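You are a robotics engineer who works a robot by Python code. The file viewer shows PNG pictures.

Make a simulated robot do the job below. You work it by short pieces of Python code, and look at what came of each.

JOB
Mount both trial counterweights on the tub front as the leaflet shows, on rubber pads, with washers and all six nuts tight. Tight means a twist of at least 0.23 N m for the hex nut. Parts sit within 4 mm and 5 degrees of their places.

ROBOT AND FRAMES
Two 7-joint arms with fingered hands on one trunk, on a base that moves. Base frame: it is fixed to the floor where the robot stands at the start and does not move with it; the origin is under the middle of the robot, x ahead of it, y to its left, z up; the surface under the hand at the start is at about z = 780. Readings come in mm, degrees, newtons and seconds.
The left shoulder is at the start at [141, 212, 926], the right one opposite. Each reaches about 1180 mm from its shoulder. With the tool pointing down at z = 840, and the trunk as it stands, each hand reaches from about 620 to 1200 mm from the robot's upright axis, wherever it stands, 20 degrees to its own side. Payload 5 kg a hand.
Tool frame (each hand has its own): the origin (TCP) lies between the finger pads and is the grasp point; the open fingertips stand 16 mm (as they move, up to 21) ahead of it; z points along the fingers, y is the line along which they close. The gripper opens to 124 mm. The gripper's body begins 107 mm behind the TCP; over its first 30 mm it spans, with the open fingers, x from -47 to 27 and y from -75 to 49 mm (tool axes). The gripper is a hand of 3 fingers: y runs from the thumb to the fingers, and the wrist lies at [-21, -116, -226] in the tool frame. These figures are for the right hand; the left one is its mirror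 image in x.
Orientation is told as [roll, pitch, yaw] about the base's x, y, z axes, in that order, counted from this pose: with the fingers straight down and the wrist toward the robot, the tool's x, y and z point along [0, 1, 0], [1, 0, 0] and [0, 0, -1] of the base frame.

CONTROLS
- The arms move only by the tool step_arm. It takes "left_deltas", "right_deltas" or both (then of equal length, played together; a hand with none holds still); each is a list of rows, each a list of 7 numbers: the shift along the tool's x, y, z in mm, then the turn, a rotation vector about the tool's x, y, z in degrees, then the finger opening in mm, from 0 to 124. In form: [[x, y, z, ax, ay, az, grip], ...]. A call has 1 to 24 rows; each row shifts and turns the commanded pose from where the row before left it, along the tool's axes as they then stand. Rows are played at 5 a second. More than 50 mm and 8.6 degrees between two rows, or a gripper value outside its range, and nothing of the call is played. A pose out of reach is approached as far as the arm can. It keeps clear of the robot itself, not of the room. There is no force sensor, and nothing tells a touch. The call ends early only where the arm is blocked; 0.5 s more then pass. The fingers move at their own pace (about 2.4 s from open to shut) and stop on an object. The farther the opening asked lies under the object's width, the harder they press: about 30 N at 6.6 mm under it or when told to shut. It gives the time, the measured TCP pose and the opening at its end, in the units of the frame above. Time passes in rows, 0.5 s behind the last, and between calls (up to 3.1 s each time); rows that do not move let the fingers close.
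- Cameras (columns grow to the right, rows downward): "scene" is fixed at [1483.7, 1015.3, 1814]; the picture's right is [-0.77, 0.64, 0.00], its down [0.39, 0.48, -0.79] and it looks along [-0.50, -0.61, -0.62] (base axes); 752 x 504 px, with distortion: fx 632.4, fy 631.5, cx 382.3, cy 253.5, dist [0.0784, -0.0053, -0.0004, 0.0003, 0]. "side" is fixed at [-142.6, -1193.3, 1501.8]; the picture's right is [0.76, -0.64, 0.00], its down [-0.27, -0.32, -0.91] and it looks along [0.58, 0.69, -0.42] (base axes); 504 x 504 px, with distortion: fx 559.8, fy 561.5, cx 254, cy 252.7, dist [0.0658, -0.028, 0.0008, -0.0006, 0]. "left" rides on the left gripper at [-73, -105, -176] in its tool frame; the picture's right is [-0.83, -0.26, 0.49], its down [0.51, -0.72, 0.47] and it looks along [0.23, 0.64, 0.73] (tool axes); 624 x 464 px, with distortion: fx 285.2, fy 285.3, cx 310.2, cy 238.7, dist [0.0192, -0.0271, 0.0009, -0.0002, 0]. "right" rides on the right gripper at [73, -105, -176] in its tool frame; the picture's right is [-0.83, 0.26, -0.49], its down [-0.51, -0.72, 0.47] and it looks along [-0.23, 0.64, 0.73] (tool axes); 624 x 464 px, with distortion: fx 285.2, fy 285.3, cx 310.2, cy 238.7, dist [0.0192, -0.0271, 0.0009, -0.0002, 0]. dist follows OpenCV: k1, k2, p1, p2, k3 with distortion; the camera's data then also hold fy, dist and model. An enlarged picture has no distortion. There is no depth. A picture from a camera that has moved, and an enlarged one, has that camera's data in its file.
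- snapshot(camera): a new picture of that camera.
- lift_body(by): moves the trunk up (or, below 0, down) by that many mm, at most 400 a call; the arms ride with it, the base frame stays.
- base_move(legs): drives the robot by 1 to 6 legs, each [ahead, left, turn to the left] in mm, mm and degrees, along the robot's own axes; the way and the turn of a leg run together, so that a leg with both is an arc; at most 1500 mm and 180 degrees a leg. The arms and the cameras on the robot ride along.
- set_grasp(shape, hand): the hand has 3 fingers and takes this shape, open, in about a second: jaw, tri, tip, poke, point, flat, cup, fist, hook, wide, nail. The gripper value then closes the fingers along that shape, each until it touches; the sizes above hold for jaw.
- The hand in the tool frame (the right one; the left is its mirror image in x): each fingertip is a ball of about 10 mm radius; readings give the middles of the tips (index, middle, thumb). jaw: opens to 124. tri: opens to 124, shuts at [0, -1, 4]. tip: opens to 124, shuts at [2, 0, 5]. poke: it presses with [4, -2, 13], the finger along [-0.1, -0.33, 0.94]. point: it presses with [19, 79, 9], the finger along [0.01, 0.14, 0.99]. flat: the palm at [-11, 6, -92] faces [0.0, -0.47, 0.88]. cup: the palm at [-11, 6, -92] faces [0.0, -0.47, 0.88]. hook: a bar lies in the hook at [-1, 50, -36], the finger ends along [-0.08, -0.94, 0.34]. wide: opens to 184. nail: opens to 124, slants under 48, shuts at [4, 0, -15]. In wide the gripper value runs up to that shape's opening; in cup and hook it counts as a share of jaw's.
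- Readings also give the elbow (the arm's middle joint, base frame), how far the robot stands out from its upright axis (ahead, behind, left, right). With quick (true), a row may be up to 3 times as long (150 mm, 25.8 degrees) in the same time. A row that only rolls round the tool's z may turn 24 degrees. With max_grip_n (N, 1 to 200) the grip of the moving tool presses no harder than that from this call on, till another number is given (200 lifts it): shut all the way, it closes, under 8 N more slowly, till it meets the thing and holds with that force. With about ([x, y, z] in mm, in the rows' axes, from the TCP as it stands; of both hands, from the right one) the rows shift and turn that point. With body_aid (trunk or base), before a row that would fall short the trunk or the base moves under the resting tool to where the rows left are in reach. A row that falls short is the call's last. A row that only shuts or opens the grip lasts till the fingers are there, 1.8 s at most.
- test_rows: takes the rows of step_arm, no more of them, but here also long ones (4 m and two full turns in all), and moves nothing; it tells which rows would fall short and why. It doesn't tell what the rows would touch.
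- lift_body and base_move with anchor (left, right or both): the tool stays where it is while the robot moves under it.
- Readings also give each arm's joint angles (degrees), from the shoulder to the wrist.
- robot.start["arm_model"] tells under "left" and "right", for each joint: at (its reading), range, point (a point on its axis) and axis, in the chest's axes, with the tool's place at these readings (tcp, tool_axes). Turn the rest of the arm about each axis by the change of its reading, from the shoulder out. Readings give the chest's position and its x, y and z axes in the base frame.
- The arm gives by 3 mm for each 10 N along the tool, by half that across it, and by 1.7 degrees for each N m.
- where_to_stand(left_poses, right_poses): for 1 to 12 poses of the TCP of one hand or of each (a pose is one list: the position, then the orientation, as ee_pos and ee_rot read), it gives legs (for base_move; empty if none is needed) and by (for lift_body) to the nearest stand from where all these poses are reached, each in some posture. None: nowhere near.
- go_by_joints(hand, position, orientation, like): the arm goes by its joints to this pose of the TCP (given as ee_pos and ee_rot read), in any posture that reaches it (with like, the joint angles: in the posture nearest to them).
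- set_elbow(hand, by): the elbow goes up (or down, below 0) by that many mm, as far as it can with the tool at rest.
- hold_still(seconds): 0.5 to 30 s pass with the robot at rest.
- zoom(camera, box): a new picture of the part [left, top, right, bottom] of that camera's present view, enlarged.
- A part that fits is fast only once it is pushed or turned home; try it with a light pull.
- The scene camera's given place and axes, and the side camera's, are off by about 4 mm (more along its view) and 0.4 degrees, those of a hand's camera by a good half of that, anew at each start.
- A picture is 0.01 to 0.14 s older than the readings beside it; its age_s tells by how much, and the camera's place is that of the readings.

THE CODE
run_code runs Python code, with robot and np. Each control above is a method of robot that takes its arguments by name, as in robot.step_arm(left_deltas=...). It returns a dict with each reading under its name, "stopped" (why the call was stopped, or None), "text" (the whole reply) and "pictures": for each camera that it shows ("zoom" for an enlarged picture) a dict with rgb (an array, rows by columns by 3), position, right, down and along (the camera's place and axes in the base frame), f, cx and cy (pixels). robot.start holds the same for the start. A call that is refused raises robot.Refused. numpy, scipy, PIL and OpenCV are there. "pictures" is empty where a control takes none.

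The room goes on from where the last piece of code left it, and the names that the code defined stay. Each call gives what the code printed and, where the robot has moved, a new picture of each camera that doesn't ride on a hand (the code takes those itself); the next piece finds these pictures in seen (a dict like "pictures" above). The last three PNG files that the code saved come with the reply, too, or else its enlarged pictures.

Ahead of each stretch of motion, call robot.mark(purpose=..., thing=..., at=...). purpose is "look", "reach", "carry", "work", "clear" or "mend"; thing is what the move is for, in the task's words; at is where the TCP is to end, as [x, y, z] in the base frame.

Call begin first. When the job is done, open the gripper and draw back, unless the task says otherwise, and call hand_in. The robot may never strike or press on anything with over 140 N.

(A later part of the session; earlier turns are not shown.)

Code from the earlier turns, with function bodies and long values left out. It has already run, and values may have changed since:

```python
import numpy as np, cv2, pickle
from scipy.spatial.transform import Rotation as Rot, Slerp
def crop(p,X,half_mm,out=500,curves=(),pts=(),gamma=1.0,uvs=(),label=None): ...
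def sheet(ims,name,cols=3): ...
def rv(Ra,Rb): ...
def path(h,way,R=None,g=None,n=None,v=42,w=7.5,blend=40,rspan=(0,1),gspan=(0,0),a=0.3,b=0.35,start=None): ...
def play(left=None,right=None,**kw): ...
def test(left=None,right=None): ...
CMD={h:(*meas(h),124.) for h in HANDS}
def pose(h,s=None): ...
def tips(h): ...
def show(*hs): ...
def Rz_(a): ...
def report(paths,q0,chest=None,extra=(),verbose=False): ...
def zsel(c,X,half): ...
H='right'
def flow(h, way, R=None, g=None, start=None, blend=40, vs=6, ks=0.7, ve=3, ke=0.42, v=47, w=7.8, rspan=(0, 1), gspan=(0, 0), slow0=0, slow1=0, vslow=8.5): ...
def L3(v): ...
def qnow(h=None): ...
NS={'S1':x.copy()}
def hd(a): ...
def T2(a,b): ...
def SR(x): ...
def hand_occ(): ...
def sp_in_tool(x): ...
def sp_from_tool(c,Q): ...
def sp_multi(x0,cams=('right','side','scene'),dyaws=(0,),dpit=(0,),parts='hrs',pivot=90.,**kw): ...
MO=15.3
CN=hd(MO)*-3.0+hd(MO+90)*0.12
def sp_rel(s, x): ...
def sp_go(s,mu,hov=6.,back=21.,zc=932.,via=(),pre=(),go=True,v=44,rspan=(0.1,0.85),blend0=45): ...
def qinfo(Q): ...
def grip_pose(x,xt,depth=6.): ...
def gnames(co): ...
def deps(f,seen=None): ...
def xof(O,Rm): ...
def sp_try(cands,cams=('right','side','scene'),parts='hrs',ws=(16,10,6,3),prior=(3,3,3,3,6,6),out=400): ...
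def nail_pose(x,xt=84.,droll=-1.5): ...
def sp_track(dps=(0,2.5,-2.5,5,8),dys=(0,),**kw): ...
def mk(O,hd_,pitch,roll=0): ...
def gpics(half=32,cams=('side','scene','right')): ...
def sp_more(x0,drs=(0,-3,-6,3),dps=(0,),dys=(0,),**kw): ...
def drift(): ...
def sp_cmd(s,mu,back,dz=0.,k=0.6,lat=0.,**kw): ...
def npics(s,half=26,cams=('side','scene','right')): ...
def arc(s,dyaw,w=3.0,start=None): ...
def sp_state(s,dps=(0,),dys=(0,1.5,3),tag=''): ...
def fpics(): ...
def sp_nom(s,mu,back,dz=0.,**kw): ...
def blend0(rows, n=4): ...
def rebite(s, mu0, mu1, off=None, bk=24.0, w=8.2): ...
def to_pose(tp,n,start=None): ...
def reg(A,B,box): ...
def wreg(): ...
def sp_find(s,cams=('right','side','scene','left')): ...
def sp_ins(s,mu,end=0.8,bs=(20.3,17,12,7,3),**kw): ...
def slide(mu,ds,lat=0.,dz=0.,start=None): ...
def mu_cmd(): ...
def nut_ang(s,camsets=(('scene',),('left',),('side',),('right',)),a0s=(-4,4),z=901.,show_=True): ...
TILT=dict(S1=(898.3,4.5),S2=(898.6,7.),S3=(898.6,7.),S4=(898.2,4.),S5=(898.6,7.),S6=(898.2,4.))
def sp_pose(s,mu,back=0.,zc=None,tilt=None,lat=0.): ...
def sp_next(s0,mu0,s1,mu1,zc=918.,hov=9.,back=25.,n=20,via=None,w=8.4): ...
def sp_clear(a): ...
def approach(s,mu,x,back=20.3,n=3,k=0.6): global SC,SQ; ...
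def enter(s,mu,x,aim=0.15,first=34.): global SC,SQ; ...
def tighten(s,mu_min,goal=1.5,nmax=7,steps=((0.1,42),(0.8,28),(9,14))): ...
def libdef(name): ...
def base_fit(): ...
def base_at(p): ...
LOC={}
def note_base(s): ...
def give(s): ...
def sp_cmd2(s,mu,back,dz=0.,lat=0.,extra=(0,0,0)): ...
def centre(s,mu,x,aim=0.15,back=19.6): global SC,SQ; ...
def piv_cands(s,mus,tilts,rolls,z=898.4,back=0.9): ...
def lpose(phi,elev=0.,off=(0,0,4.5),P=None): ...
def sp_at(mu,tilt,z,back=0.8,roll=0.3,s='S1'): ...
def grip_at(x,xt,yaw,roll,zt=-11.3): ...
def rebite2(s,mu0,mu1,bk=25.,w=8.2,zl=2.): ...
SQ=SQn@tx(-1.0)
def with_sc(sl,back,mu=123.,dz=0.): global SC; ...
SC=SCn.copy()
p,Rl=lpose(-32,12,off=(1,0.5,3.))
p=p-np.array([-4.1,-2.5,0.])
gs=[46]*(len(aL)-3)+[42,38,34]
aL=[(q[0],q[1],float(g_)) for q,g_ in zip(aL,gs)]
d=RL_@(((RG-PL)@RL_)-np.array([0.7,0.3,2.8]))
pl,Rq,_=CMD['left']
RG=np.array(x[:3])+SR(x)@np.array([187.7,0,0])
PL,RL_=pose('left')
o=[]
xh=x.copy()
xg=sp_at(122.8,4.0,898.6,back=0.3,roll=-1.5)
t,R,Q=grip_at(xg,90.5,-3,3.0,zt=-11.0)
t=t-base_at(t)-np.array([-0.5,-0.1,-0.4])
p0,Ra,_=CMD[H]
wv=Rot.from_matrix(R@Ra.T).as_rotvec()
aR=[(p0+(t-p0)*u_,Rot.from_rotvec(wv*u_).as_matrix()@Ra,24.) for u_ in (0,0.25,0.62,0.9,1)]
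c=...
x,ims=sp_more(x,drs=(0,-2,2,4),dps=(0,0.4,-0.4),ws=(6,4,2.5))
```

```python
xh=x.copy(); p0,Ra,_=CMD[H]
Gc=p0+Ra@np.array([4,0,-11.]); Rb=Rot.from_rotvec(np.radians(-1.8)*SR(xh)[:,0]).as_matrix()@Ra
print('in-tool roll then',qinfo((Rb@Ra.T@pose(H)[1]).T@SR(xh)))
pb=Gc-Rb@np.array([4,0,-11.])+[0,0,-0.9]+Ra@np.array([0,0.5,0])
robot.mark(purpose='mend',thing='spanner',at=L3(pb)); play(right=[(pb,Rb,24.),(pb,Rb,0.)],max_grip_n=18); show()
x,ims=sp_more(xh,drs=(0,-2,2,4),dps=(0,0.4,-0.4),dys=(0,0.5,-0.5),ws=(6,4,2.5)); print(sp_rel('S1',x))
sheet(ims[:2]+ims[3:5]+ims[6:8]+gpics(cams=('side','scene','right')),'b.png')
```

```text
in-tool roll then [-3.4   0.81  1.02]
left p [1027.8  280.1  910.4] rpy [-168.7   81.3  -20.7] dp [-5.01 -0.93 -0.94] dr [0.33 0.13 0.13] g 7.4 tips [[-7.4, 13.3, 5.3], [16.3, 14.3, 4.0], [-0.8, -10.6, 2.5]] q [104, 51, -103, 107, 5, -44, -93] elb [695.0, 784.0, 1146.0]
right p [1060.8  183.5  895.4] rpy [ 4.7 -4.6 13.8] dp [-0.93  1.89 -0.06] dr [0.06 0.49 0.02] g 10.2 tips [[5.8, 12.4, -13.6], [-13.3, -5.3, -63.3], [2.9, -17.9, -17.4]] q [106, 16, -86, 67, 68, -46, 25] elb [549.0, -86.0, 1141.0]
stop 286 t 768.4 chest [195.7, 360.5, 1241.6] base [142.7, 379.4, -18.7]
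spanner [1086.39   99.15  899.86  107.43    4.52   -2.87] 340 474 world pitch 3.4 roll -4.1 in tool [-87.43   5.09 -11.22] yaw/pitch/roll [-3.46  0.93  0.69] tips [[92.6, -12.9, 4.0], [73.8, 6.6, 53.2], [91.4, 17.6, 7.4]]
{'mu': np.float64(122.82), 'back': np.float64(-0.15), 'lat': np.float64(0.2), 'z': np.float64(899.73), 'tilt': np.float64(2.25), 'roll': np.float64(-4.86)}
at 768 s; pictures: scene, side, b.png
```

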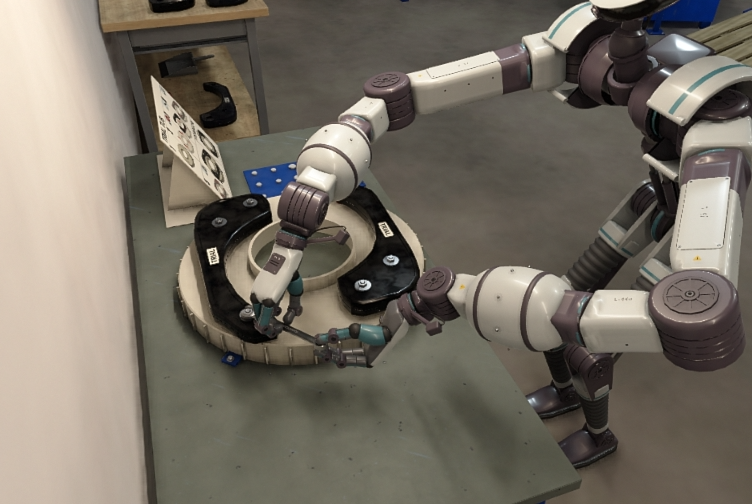

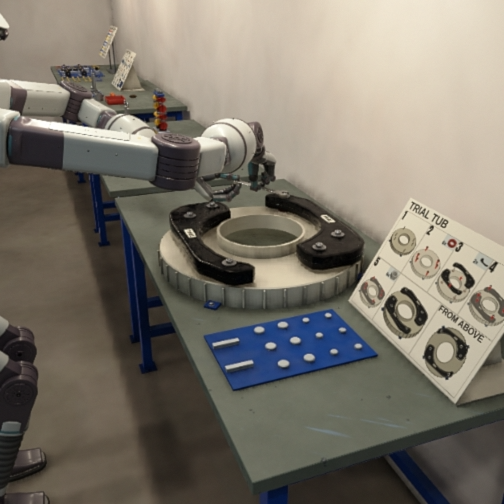

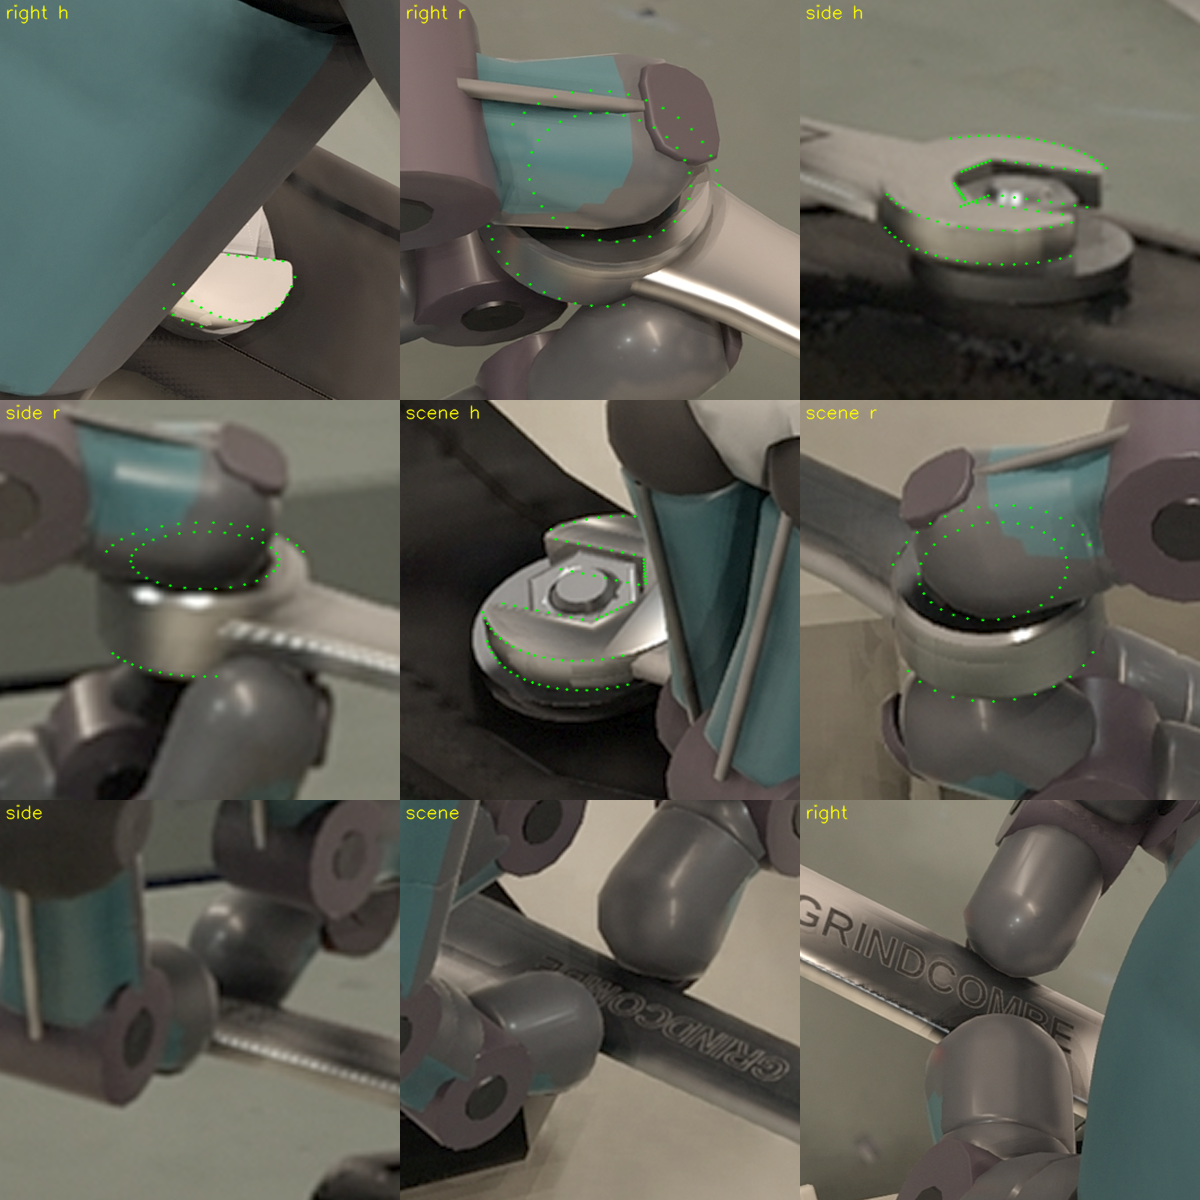

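```python
import inspect
for n in ['sp_find','sp_state','sp_rel','sp_pose','sp_nom','sp_cmd','sp_cmd2','sp_at','sp_next','sp_clear','to_pose','slide','arc','approach','centre','enter','tighten','mu_cmd','give','note_base','base_at','nut_ang','npics','gpics','piv_cands']:
    try:
        print(libdef(n))
    except Exception as e:
        print(n,'ERR',e)
```

```text
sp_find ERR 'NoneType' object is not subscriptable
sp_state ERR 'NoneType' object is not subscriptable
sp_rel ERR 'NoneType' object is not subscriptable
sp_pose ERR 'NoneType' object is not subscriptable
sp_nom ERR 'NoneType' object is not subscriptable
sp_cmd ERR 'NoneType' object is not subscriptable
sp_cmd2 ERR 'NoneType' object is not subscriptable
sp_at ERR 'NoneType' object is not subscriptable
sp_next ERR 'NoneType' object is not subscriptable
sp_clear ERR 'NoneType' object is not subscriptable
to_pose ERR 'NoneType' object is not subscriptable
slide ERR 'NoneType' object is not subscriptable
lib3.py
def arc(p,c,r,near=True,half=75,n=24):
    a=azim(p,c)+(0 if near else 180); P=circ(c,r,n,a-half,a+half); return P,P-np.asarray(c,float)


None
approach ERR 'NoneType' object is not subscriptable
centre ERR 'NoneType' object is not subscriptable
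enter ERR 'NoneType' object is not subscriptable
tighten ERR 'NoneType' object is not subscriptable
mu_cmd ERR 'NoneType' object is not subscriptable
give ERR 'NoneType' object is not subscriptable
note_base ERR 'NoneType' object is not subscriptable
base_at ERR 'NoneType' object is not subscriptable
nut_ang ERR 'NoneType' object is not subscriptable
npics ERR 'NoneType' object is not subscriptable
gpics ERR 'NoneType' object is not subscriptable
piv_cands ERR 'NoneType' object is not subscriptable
at 768 s; pictures: none, as the robot has not moved
```

```python
import io
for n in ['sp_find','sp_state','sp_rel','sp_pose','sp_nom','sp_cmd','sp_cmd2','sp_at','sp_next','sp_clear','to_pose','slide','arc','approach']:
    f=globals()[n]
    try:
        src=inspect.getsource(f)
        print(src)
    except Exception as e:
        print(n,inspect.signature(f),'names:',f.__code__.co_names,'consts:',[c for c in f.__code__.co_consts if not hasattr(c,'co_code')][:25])
print(TILT,NS,LOC,MO,CN,SC,qinfo(SQ),x)
```

```text
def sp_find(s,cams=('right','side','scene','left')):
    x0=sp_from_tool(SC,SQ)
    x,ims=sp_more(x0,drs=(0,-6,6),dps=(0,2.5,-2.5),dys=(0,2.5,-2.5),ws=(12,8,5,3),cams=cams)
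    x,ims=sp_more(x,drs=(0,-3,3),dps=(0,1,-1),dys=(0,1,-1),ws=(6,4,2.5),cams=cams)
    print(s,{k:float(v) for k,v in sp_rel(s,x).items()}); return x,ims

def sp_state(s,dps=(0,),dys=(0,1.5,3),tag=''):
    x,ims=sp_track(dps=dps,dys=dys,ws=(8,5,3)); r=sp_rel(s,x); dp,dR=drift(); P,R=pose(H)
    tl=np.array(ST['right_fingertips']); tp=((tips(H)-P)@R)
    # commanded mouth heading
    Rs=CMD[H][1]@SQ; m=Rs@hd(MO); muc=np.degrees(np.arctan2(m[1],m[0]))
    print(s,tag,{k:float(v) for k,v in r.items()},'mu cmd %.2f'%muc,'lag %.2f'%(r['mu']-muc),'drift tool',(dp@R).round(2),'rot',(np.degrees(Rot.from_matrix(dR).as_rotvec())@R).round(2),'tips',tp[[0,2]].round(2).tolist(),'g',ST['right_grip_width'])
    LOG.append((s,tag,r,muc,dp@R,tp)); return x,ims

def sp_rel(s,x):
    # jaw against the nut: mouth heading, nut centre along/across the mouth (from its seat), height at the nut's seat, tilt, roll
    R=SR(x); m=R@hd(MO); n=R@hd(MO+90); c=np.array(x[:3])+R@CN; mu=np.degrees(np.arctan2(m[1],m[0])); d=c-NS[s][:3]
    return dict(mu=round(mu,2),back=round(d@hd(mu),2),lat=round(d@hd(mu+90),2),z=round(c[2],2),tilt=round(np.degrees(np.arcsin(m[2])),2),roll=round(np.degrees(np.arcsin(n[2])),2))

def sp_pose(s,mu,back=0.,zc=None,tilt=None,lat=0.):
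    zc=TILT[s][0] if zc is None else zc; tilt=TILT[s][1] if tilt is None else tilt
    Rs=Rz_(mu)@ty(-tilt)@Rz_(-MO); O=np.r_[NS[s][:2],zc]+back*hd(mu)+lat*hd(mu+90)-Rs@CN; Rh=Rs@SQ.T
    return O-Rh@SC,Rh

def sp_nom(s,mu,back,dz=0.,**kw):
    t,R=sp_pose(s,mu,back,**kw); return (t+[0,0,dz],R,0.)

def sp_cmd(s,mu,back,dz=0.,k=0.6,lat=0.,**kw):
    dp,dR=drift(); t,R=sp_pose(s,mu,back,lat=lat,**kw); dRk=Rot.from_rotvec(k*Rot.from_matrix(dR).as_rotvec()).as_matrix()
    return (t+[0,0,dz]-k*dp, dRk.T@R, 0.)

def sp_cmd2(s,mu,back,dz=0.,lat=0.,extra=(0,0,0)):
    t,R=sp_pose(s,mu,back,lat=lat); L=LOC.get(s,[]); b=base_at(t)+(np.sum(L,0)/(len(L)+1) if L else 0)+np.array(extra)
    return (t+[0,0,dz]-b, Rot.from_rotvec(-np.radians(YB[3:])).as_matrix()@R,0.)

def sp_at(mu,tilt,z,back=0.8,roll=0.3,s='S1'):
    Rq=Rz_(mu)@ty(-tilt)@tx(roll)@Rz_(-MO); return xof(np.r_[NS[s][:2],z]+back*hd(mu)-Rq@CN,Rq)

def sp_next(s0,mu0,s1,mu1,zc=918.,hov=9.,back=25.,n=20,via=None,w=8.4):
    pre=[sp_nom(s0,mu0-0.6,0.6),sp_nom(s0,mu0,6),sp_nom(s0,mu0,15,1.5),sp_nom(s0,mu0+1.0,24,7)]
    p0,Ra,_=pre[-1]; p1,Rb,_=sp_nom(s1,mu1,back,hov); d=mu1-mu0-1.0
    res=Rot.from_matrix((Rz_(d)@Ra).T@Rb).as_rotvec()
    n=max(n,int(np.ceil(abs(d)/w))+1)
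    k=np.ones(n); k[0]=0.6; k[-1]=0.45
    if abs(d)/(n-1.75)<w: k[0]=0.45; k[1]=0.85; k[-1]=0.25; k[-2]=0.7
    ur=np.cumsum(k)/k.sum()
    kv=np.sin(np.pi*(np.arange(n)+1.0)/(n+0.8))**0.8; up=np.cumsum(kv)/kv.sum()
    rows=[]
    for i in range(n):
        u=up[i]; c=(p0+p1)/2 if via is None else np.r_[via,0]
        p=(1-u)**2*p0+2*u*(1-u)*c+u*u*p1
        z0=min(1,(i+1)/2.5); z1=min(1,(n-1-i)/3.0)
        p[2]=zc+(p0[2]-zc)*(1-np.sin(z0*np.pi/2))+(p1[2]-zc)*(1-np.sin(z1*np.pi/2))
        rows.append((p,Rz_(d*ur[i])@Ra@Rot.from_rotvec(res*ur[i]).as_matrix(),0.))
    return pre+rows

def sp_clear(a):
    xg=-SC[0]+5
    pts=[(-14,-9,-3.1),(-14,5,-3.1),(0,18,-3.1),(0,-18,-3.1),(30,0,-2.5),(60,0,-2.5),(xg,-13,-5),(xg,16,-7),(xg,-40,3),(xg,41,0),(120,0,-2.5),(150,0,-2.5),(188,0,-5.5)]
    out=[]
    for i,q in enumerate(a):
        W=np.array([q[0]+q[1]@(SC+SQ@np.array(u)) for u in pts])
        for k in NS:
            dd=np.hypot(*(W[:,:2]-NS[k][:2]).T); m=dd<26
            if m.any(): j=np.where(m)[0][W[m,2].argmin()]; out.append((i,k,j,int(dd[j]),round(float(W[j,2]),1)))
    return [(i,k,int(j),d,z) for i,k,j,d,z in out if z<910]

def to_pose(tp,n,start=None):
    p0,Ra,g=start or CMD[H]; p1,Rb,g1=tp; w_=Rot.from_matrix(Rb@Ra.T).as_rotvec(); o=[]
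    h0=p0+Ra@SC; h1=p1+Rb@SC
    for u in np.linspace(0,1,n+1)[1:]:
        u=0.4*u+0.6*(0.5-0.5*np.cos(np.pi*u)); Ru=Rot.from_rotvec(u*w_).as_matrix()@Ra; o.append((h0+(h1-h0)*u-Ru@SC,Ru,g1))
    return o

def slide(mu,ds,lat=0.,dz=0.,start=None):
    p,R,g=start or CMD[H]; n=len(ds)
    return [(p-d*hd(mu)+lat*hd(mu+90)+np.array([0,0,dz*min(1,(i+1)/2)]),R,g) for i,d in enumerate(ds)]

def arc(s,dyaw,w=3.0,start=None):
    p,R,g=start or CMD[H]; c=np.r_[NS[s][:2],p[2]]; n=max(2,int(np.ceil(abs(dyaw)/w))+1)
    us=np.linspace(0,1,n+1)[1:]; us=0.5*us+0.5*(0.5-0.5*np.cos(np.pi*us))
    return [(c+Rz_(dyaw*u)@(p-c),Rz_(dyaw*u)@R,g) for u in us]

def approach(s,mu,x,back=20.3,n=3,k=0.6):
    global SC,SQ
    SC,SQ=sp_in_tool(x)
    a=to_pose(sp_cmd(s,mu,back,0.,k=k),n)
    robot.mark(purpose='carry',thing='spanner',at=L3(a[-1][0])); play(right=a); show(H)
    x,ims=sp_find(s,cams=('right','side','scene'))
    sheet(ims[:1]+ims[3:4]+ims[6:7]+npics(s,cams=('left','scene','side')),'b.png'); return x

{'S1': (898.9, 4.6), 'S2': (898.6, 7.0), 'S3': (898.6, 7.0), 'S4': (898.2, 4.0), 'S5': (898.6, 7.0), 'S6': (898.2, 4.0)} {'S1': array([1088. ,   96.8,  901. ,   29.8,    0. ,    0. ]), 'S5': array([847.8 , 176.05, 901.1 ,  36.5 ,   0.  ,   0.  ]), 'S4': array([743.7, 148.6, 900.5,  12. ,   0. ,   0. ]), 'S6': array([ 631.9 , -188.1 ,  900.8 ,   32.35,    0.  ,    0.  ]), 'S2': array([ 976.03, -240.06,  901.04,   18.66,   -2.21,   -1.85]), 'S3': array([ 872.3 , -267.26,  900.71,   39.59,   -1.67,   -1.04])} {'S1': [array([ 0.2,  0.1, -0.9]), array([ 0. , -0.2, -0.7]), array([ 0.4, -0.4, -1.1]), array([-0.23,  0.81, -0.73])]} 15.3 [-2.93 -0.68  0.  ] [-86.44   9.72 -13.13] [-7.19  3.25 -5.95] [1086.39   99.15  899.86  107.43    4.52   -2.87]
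at 768 s; pictures: none, as the robot has not moved
```

```python
SC,SQ=sp_in_tool(x)
p,R,g=CMD['left']; print(p,g)
robot.mark(purpose='clear',thing='spanner',at=L3(p))
play(left=[(p,R,46.)]); show('left'); show(H)
x,ims=sp_find('S1',cams=('right','side','scene'))
print(give('S1'))
sheet(ims[:1]+ims[3:4]+ims[6:7]+gpics(),'b.png')
```

```text
[1032.85  281.05  911.35] 0.0
left p [1028.1  280.3  912.2] rpy [-168.9   81.   -21. ] dp [-4.76 -0.78  0.89] dr [ 0.21 -0.12  0.05] g 46.2 tips [[-7.9, 32.5, 5.7], [15.0, 33.5, 5.1], [0.9, -32.9, 2.9]] q [104, 51, -103, 107, 5, -44, -93] elb [694.0, 784.0, 1147.0]
stop 287 t 770.1 chest [195.8, 360.7, 1241.6] base [142.7, 379.4, -18.7]
right p [1060.1  184.   892.7] rpy [ 4.6 -4.6 13.9] dp [-1.59  2.37 -2.74] dr [0.02 0.46 0.07] g 8.1 tips [[5.8, 12.4, -13.6], [-13.8, -4.2, -62.7], [3.0, -16.5, -17.1]] q [106, 16, -86, 67, 68, -46, 24] elb [549.0, -86.0, 1142.0]
stop 287 t 770.1 chest [195.8, 360.7, 1241.6] base [142.7, 379.4, -18.7]
spanner [1086.26   99.37  899.7   107.82    2.48   -3.71] 361 475 world pitch 1.2 roll -4.3 in tool [-87.62   5.66 -13.65] yaw/pitch/roll [-3.91  3.07  0.38] tips [[92.6, -13.0, 5.1], [71.6, 5.4, 52.9], [91.6, 16.0, 8.2]]
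spanner [1086.31   99.37  899.68  107.84    2.48   -3.66] 377 471 world pitch 1.2 roll -4.2 in tool [-87.63   5.71 -13.64] yaw/pitch/roll [-3.93  3.06  0.43] tips [[92.6, -13.0, 5.1], [71.6, 5.4, 52.9], [91.6, 16.0, 8.2]]
S1 {'mu': 123.14, 'back': 0.07, 'lat': 0.13, 'z': 899.67, 'tilt': 0.07, 'roll': -4.42}
(np.float64(0.8184780857177025), np.float64(1.0864656346799633), np.float64(-0.44763748609258613))
at 770 s; pictures: scene, side, b.png
```

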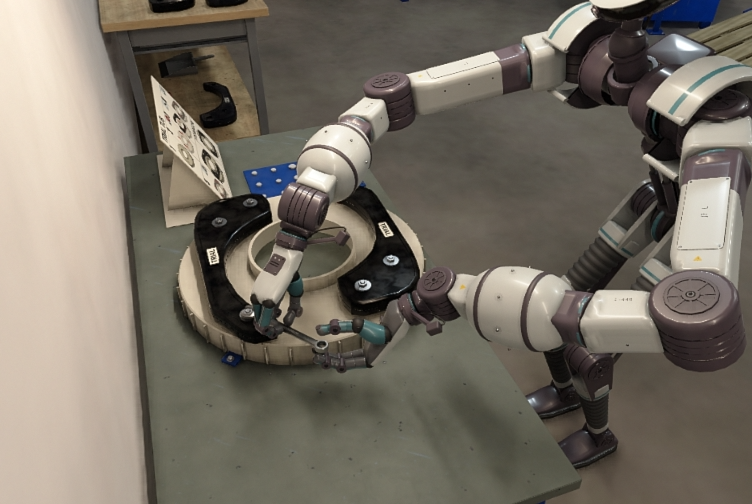

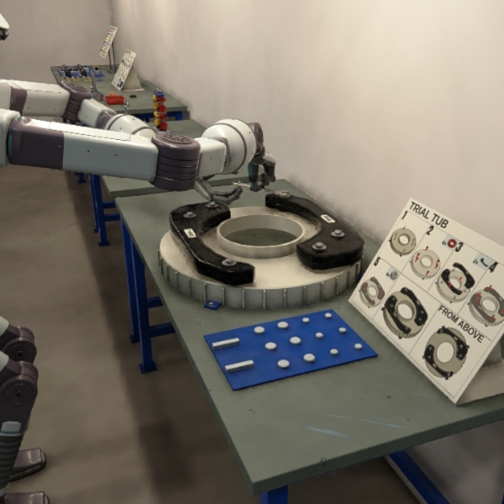

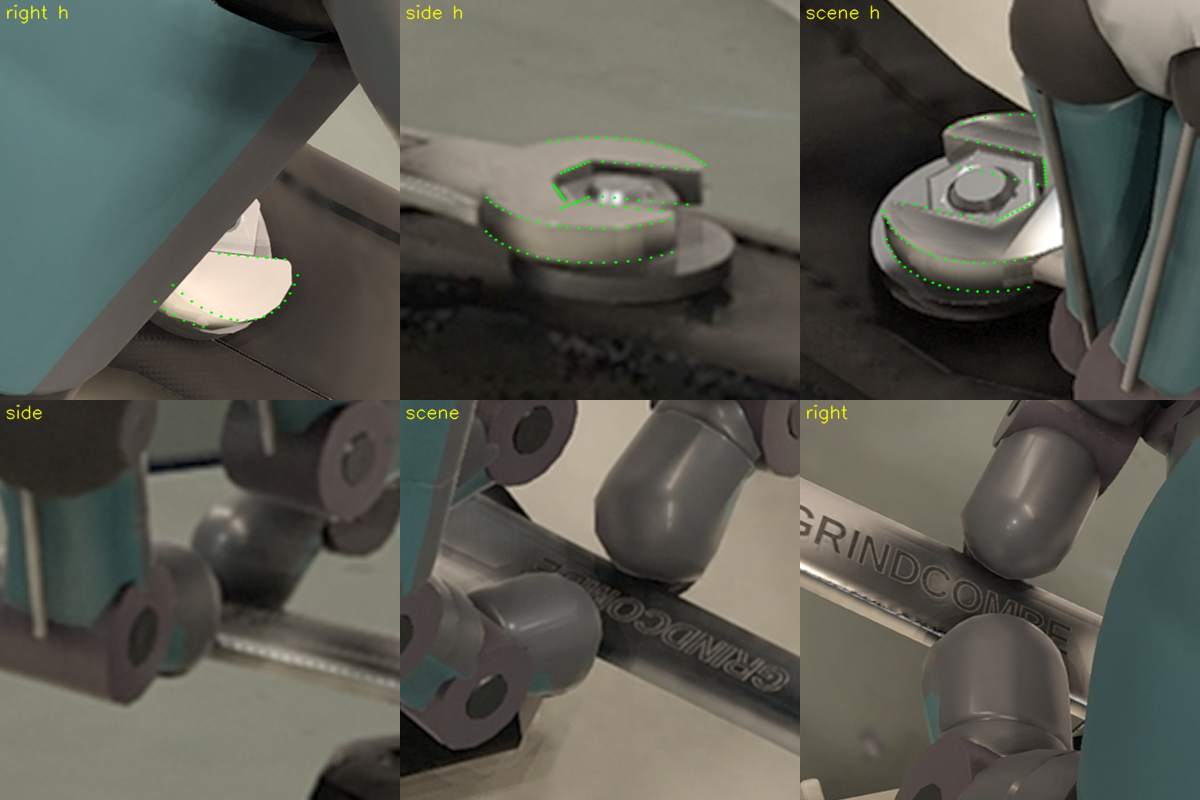

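```python
SC,SQ=sp_in_tool(x)
def arc_to(s,mu1,w=6.0,back=0.7,start=None,early=0.6,roll=0.):
    # swing about the nut, bringing tilt/roll/height to their nominal values on the way
    p,R,g=start or CMD[H]; m=R@SQ@hd(MO); mu0=np.degrees(np.arctan2(m[1],m[0]))%360; d=(mu1-mu0+180)%360-180
    p1,R1,_=sp_cmd2(s,mu0,back)
    if roll: 
        Rr=Rot.from_rotvec(np.radians(roll)*hd(mu0)).as_matrix(); c=np.r_[NS[s][:2],TILT[s][0]]; p1=c+Rr@(p1-c); R1=Rr@R1
    wv=Rot.from_matrix(R1@R.T).as_rotvec(); k=SC+SQ@CN; h0=p+R@k; h1=p1+R1@k
    n=max(2,int(np.ceil(abs(d)/w))+1); us=np.linspace(0,1,n+1)[1:]; us=0.5*us+0.5*(0.5-0.5*np.cos(np.pi*us)); c=np.r_[NS[s][:2],0]; o=[]
    for u in us:
        v=min(1,u/early); Ru=Rot.from_rotvec(v*wv).as_matrix()@R; pu=h0+(h1-h0)*v-Ru@k
        o.append((c+Rz_(d*u)@(pu-c),Rz_(d*u)@Ru,g))
    print('head shift',(h1-h0).round(2),'rot',np.degrees(wv).round(1))
    return o
print(mu_cmd())
TILT['S1']=(898.9,4.6)
a=arc_to('S1',84.,w=5.5)
print(test(right=a)[:300])
pl,Rl,gl=CMD['left']; print(Rl.round(2))
b=flow('left',[pl-70*Rl[:,2],np.array([1000,560,975.])],g=46.)
print(len(a),len(b)); print(test(left=b)[:300])
a2=[CMD[H]]*2+a
n=max(len(a2),len(b)); a2=a2+[a2[-1]]*(n-len(a2)); b2=b+[b[-1]]*(n-len(b))
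print(report({'left':b2,'right':a2},{h:qnow(h) for h in ('left','right')}))
for mu in (70,60,55,50,45):
    for tl in (4.6,7):
        TILT['S1']=(898.9,tl); c=arc_to('S1',mu,start=a[-1]); print(mu,tl,report({H:a+c},{H:qnow(H)}))
TILT['S1']=(898.9,4.6)
```

```text
123.06857864979634
head shift [-1.47  1.29 -1.49] rot [1.5 6.5 0. ]
every row is in reach
right fingertips at the last pose, as now bent (base frame): [[1133.0, 181.0, 912.0], [1108.0, 166.0, 958.0], [1105.0, 191.0, 915.0]]
[[-0.53  0.14  0.84]
 [-0.85 -0.06 -0.53]
 [-0.03 -0.99  0.15]]
9 14
every row is in reach
left fingertips at the last pose, as now bent (base frame): [[1010.0, 561.0, 944.0], [997.0, 542.0, 943.0], [994.0, 559.0, 1009.0]]
 | left margin 25 (j4) room 111 dq 5.1 err 0.0 end [112, 84, -107, 117, 14, -22, -108] | right margin 26 (j2) room 134 dq 5.6 err 0.0 end [109, 4, -88, 51, 54, -61, 65] | gap 123
head shift [ 1.12 -0.27  0.  ] rot [ 0.1  0.  -0.2]
70 4.6  | right margin 21 (j2) room 136 dq 5.6 err 0.0 end [110, -2, -89, 41, 51, -65, 75]
head shift [ 1.12 -0.27  0.  ] rot [ 2.5 -0.3 -0.2]
70 7  | right margin 22 (j2) room 136 dq 5.6 err 0.0 end [109, -1, -88, 43, 52, -64, 76]
head shift [ 1.12 -0.27  0.  ] rot [ 0.1  0.  -0.2]
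60 4.6  | right margin 15 (j2) room 136 dq 5.6 err 0.0 end [110, -7, -89, 31, 50, -67, 80]
head shift [ 1.12 -0.27  0.  ] rot [ 2.5 -0.3 -0.2]
60 7  | right margin 17 (j2) room 136 dq 5.6 err 0.0 end [110, -5, -88, 34, 51, -67, 82]
head shift [ 1.12 -0.27  0.  ] rot [ 0.1  0.  -0.2]
55 4.6  | right margin 11 (j2) room 136 dq 6.4 err 0.0 end [110, -12, -89, 23, 51, -68, 81]
head shift [ 1.12 -0.27  0.  ] rot [ 2.5 -0.3 -0.2]
55 7  | right margin 14 (j2) room 136 dq 5.6 err 0.0 end [110, -9, -88, 28, 50, -68, 84]
head shift [ 1.12 -0.27  0.  ] rot [ 0.1  0.  -0.2]
50 4.6  | right margin 8 (j2) room 136 dq 10.1 err 6.3 end [110, -15, -89, 16, 51, -68, 83]
head shift [ 1.12 -0.27  0.  ] rot [ 2.5 -0.3 -0.2]
50 7  | right margin 9 (j2) room 136 dq 7.4 err 0.0 end [110, -14, -88, 18, 51, -67, 84]
head shift [ 1.12 -0.27  0.  ] rot [ 0.1  0.  -0.2]
45 4.6  | right margin 4 (j2) room 136 dq 12.6 err 9.5 end [111, -18, -97, 9, 58, -67, 85]
head shift [ 1.12 -0.27  0.  ] rot [ 2.5 -0.3 -0.2]
45 7  | right margin 5 (j2) room 136 dq 12.7 err 4.9 end [111, -17, -91, 11, 54, -67, 86]
at 770 s; pictures: scene, side
```

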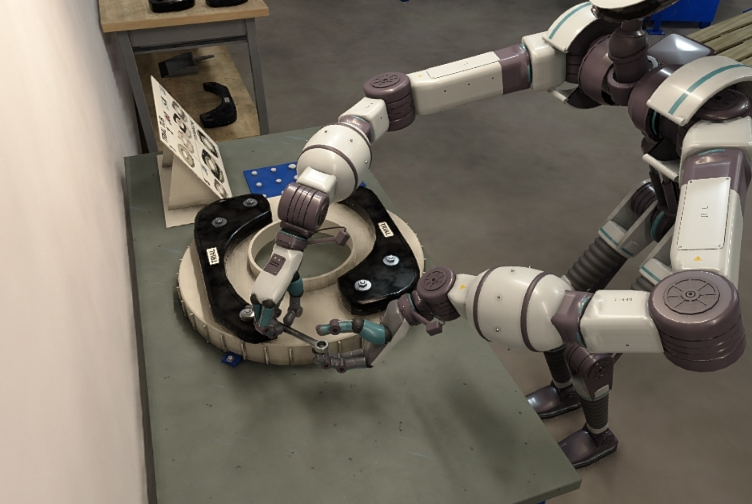

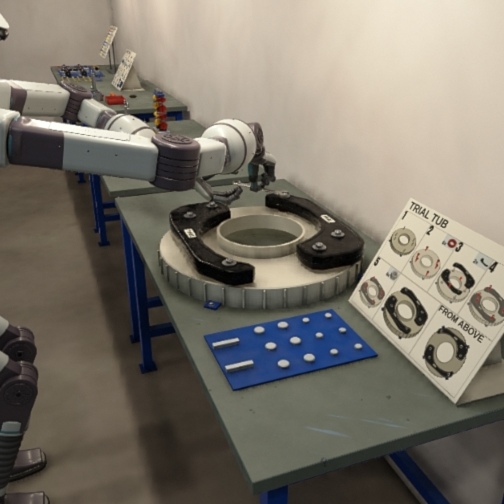

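```python
robot.mark(purpose='work',thing='hex nut',at=L3(a2[-1][0]))
play(left=b2,right=a2); show('left'); show(H)
x,ims=sp_find('S1',cams=('right','side','scene')); print(np.round(give('S1'),2), mu_cmd())
sheet(ims[:1]+ims[3:4]+ims[6:7]+gpics(),'b.png')
```

```text
left p [996.9 558.4 975.9] rpy [-169.1   81.   -21.2] dp [-3.06 -1.64  0.86] dr [ 0.17 -0.13  0.06] g 46.4 tips [[-7.9, 32.5, 5.7], [15.0, 33.5, 5.1], [-0.2, -34.5, 3.4]] q [110, 85, -105, 118, 15, -22, -109] elb [508.0, 980.0, 1212.0]
stop 288 t 773.3 chest [197.2, 359.7, 1239.4] base [142.7, 379.4, -18.7]
right p [1120.1  183.   897. ] rpy [  7.6   1.1 -25.2] dp [-0.32  1.39 -2.32] dr [0.19 0.1  0.14] g 7.4 tips [[5.8, 12.4, -13.6], [-13.8, -4.2, -62.7], [2.0, -18.3, -15.7]] q [109, 4, -88, 52, 54, -61, 65] elb [595.0, 2.0, 1153.0]
stop 288 t 773.3 chest [197.2, 359.7, 1239.4] base [142.7, 379.4, -18.7]
spanner [1088.89  100.23  899.53   70.27    3.57   -2.41] 231 341 world pitch 4.2 roll -1.1 in tool [-87.01   7.03 -14.25] yaw/pitch/roll [-5.61  3.5  -1.78] tips [[91.7, -14.5, 4.6], [70.9, 2.7, 53.0], [90.8, 16.3, 7.4]]
spanner [1088.79  100.27  899.43   70.21    3.44   -2.82] 263 343 world pitch 4.2 roll -1.5 in tool [-87.03   6.91 -14.15] yaw/pitch/roll [-5.57  3.48 -2.21] tips [[91.7, -14.6, 4.5], [70.9, 2.2, 53.1], [90.8, 16.2, 7.6]]
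S1 {'mu': 85.59, 'back': 0.53, 'lat': -0.4, 'z': 899.23, 'tilt': 3.65, 'roll': -2.54}
[-0.26 -0.35  0.09] 83.83704493796401
at 773 s; pictures: scene, side, b.png
```

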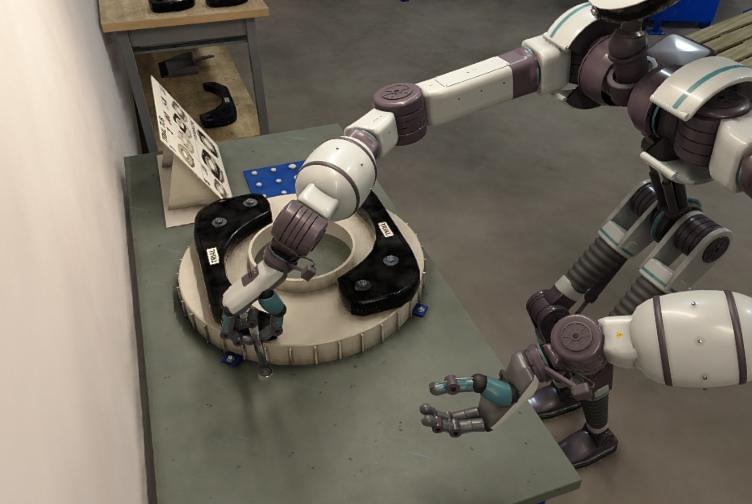

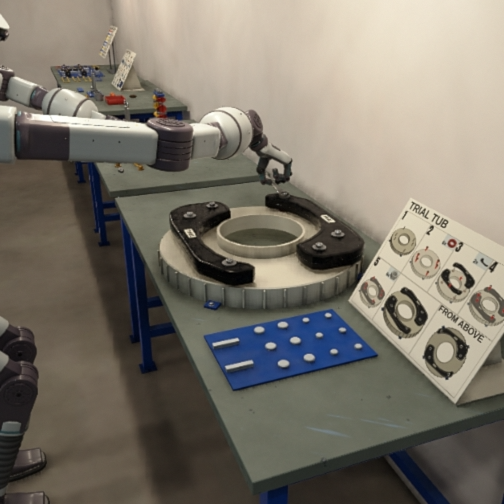

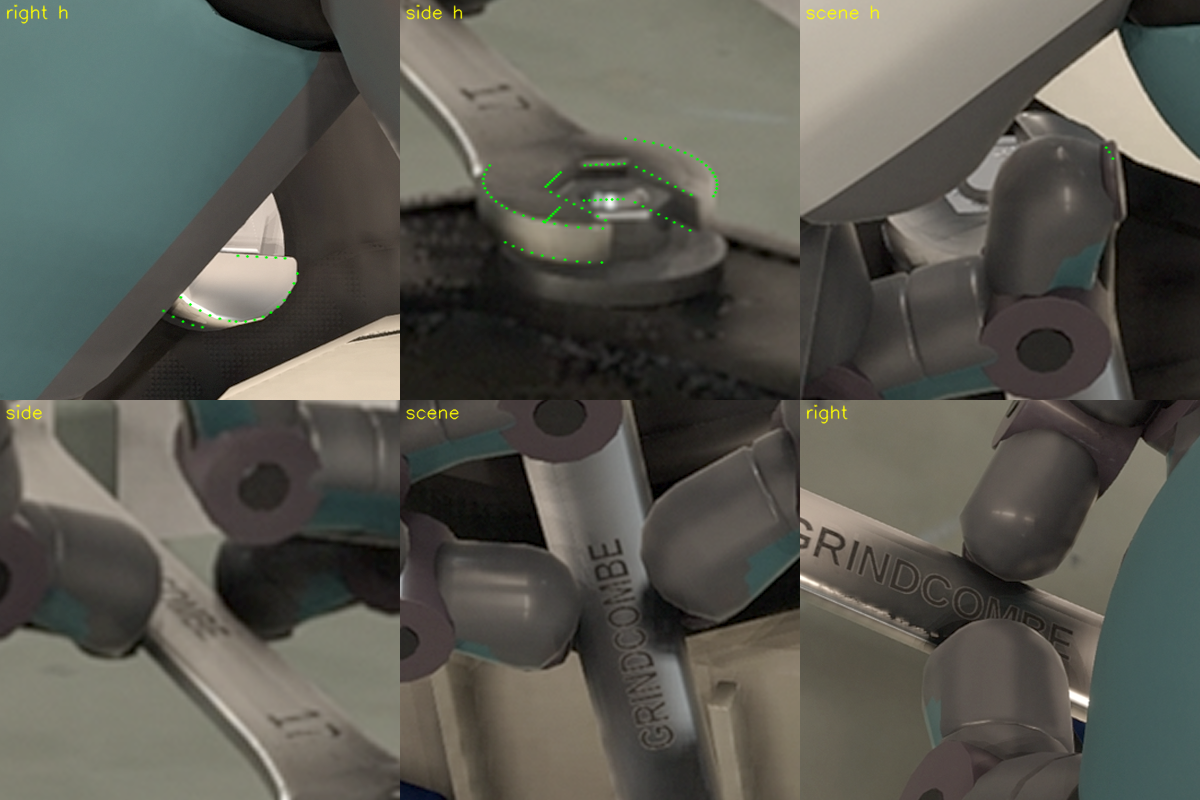

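```python
SC,SQ=sp_in_tool(x); note_base('S1'); print(np.round(give('S1'),2))
TILT['S1']=(898.9,6.3)
a=arc_to('S1',55.5,w=5.0)
print(test(right=a)[:200],report({H:a},{H:qnow(H)}))
robot.mark(purpose='work',thing='hex nut',at=L3(a[-1][0]))
play(right=a); show(H)
x,ims=sp_state('S1',tag='55',dys=(0,1.5,-1.5,3),dps=(0,-1.5,1.5)); print(np.round(give('S1'),2), mu_cmd())
sheet(ims[:1]+ims[3:4]+ims[6:7]+gpics(),'b.png')
```

```text
[-0.22 -0.29  0.07]
head shift [-0.33 -0.14 -0.63] rot [3.1 2.3 0.1]
every row is in reach
right fingertips at the last pose, as now bent (base frame): [[1168.0, 147.0, 914.0], [1139.0, 143.0, 960.0], [1147.0, 169.0, 918.0]]  | right margin 12 (j2) room 151 dq 5.1 err 0.0 end [110, -11, -86, 23, 52, -68, 81]
right p [1157.1  156.8  899.3] rpy [  9.3   4.9 -54.9] dp [-0.85  2.55 -2.8 ] dr [0.44 0.33 0.32] g 5.4 tips [[6.3, 11.6, -13.4], [-13.1, -2.8, -68.7], [3.0, -17.9, -16.1]] q [110, -11, -86, 23, 53, -68, 80] elb [622.0, 120.0, 1168.0]
stop 289 t 775.2 chest [197.9, 359.9, 1237.2] base [142.7, 379.4, -18.7]
spanner [1090.19   99.34  899.88   41.06    3.45   -4.48] 258 351 world pitch 5.6 roll -0.3 in tool [-86.45   8.39 -15.43] yaw/pitch/roll [-6.39  4.09 -4.65] tips [[91.7, -13.8, 3.5], [70.1, -1.3, 58.5], [91.5, 15.6, 8.4]]
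S1 55 {'mu': 56.44, 'back': 0.34, 'lat': -0.31, 'z': 899.59, 'tilt': 5.35, 'roll': -1.81} mu cmd 55.34 lag 1.10 drift tool [ 0.28 -2.32  3.09] rot [ 0.59 -0.05 -0.23] tips [[6.3, 11.6, -13.4], [3.0, -17.9, -16.1]] g 5.4
[ 0.86  0.08 -0.35] 55.33919360223069
at 775 s; pictures: scene, side, b.png
```

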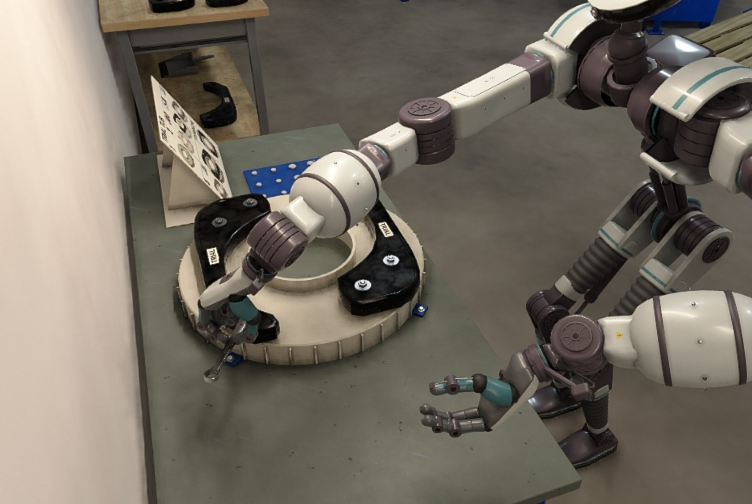

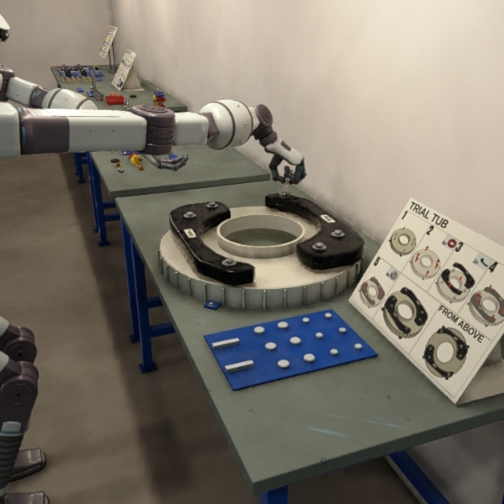

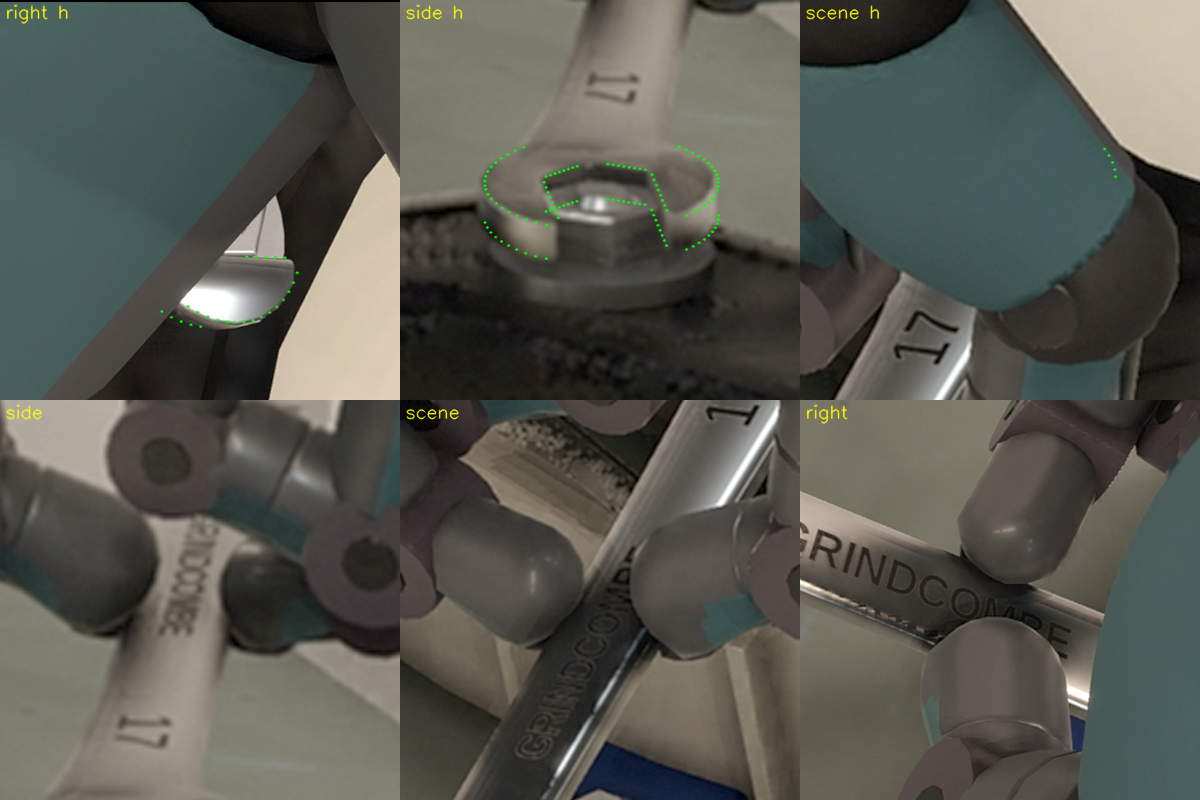

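```python
gL=give('S1'); PL=pose(H); CL=CMD[H]
a=arc('S1',3.7,w=3.0)
robot.mark(purpose='clear',thing='hex nut',at=L3(a[-1][0]))
play(right=a); show(H)
x,ims=sp_state('S1',tag='unl',dys=(0,1.,-1.),dps=(0,-1.,1.)); print(np.round(give('S1'),2),np.round(gL,2), mu_cmd())
sheet(ims[:1]+ims[3:4]+ims[6:7]+npics('S1',half=20,cams=('side','scene','right')),'b.png')
```

```text
right p [1154.5  158.9  899.6] rpy [  9.2   4.3 -51.5] dp [ 0.34  0.2  -2.45] dr [-0.11  0.03 -0.01] g 5.7 tips [[6.3, 11.6, -13.4], [-12.4, -2.6, -70.4], [3.0, -17.9, -16.1]] q [110, -8, -87, 29, 52, -68, 80] elb [621.0, 101.0, 1169.0]
stop 290 t 776.2 chest [198.0, 359.7, 1237.2] base [142.7, 379.3, -18.7]
spanner [1089.12   99.48  900.23   43.14    2.8    -4.95] 213 322 world pitch 5.5 roll -1.3 in tool [-86.8    5.73 -15.09] yaw/pitch/roll [-5.09  4.   -5.16] tips [[92.1, -14.4, 3.5], [70.8, -3.4, 60.3], [91.2, 14.9, 8.7]]
S1 unl {'mu': 58.56, 'back': -0.12, 'lat': 0.56, 'z': 899.97, 'tilt': 4.97, 'roll': -2.75} mu cmd 59.04 lag -0.48 drift tool [-0.    0.24  2.47] rot [-0.07 -0.09  0.  ] tips [[6.3, 11.6, -13.4], [3.0, -17.9, -16.1]] g 5.7
[-1.66 -0.63 -0.01] [ 0.86  0.08 -0.35] 59.03919360223068
at 776 s; pictures: scene, side, b.png
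```

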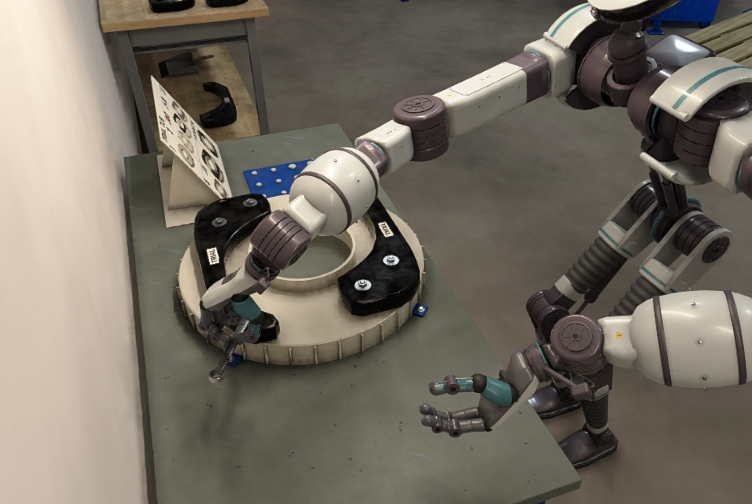

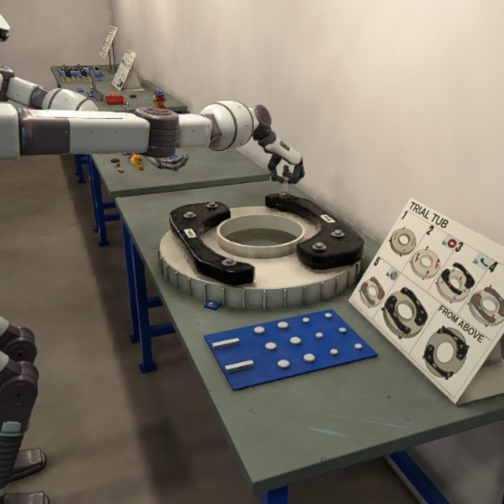

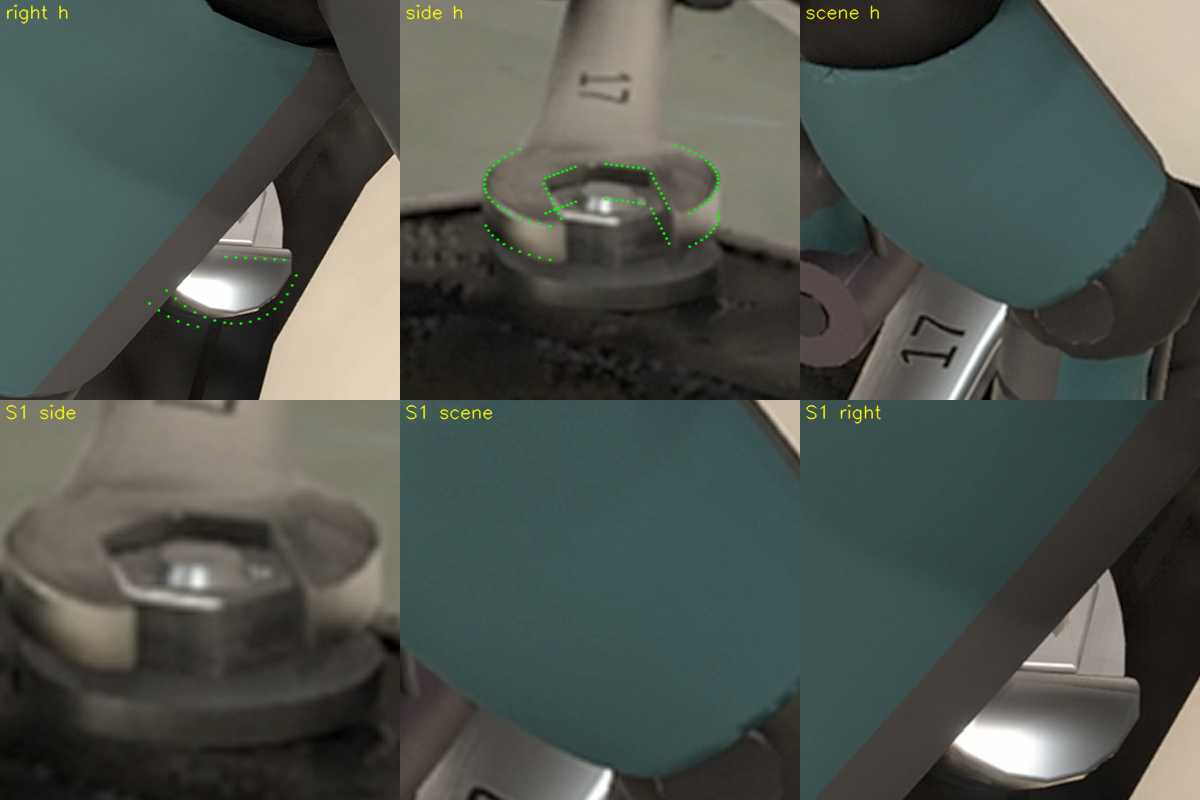

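```python
a=arc('S1',-1.65,w=3.0)[-1:]
b=slide(57.5,(-0.8,),start=a[-1])+slide(57.5,(-3.5,-6.5,-9.0),start=a[-1])
print(test(right=b)[:100],report({H:b},{H:qnow(H)}))
robot.mark(purpose='clear',thing='hex nut',at=L3(b[-1][0]))
play(right=b); show(H)
x,ims=sp_find('S1',cams=('right','side','scene')); print(np.round(give('S1'),2), mu_cmd())
sheet(ims[:1]+ims[3:4]+ims[6:7]+npics('S1',half=20,cams=('side',))+gpics(cams=('scene','right')),'b.png')
```

```text
every row is in reach
right fingertips at the last pose, as now bent (base frame): [[1171.0, 158.0,   | right margin 11 (j2) room 158 dq 1.7 err 0.0 end [111, -11, -86, 23, 53, -67, 79]
right p [1160.2  166.5  899.3] rpy [  9.1   4.4 -52.9] dp [-0.46  2.16 -2.8 ] dr [-0.07  0.15  0.27] g 5.6 tips [[6.3, 11.6, -13.4], [-12.4, -2.6, -70.4], [1.5, -18.3, -15.6]] q [110, -12, -86, 22, 53, -67, 79] elb [621.0, 131.0, 1170.0]
stop 291 t 777.3 chest [198.0, 360.0, 1237.2] base [142.7, 379.4, -18.7]
spanner [1094.88  106.97  900.94   42.75    2.56   -4.72] 264 356 world pitch 5.2 roll -1.3 in tool [-86.56   7.85 -16.19] yaw/pitch/roll [-6.07  4.32 -5.2 ] tips [[91.9, -13.8, 3.0], [70.6, -2.4, 59.7], [90.1, 16.1, 7.6]]
spanner [1094.49  107.26  900.92   42.48    1.66   -5.51] 276 343 world pitch 5.2 roll -2.5 in tool [-86.7    7.37 -16.16] yaw/pitch/roll [-5.84  4.33 -6.38] tips [[92.0, -14.0, 2.7], [70.6, -3.9, 59.7], [90.1, 15.8, 7.9]]
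S1 {'mu': 57.92, 'back': 9.32, 'lat': 0.18, 'z': 900.69, 'tilt': 4.33, 'roll': -3.77}
[ 0.27  0.15 -0.34] 57.389193602230684
at 777 s; pictures: scene, side, b.png
```

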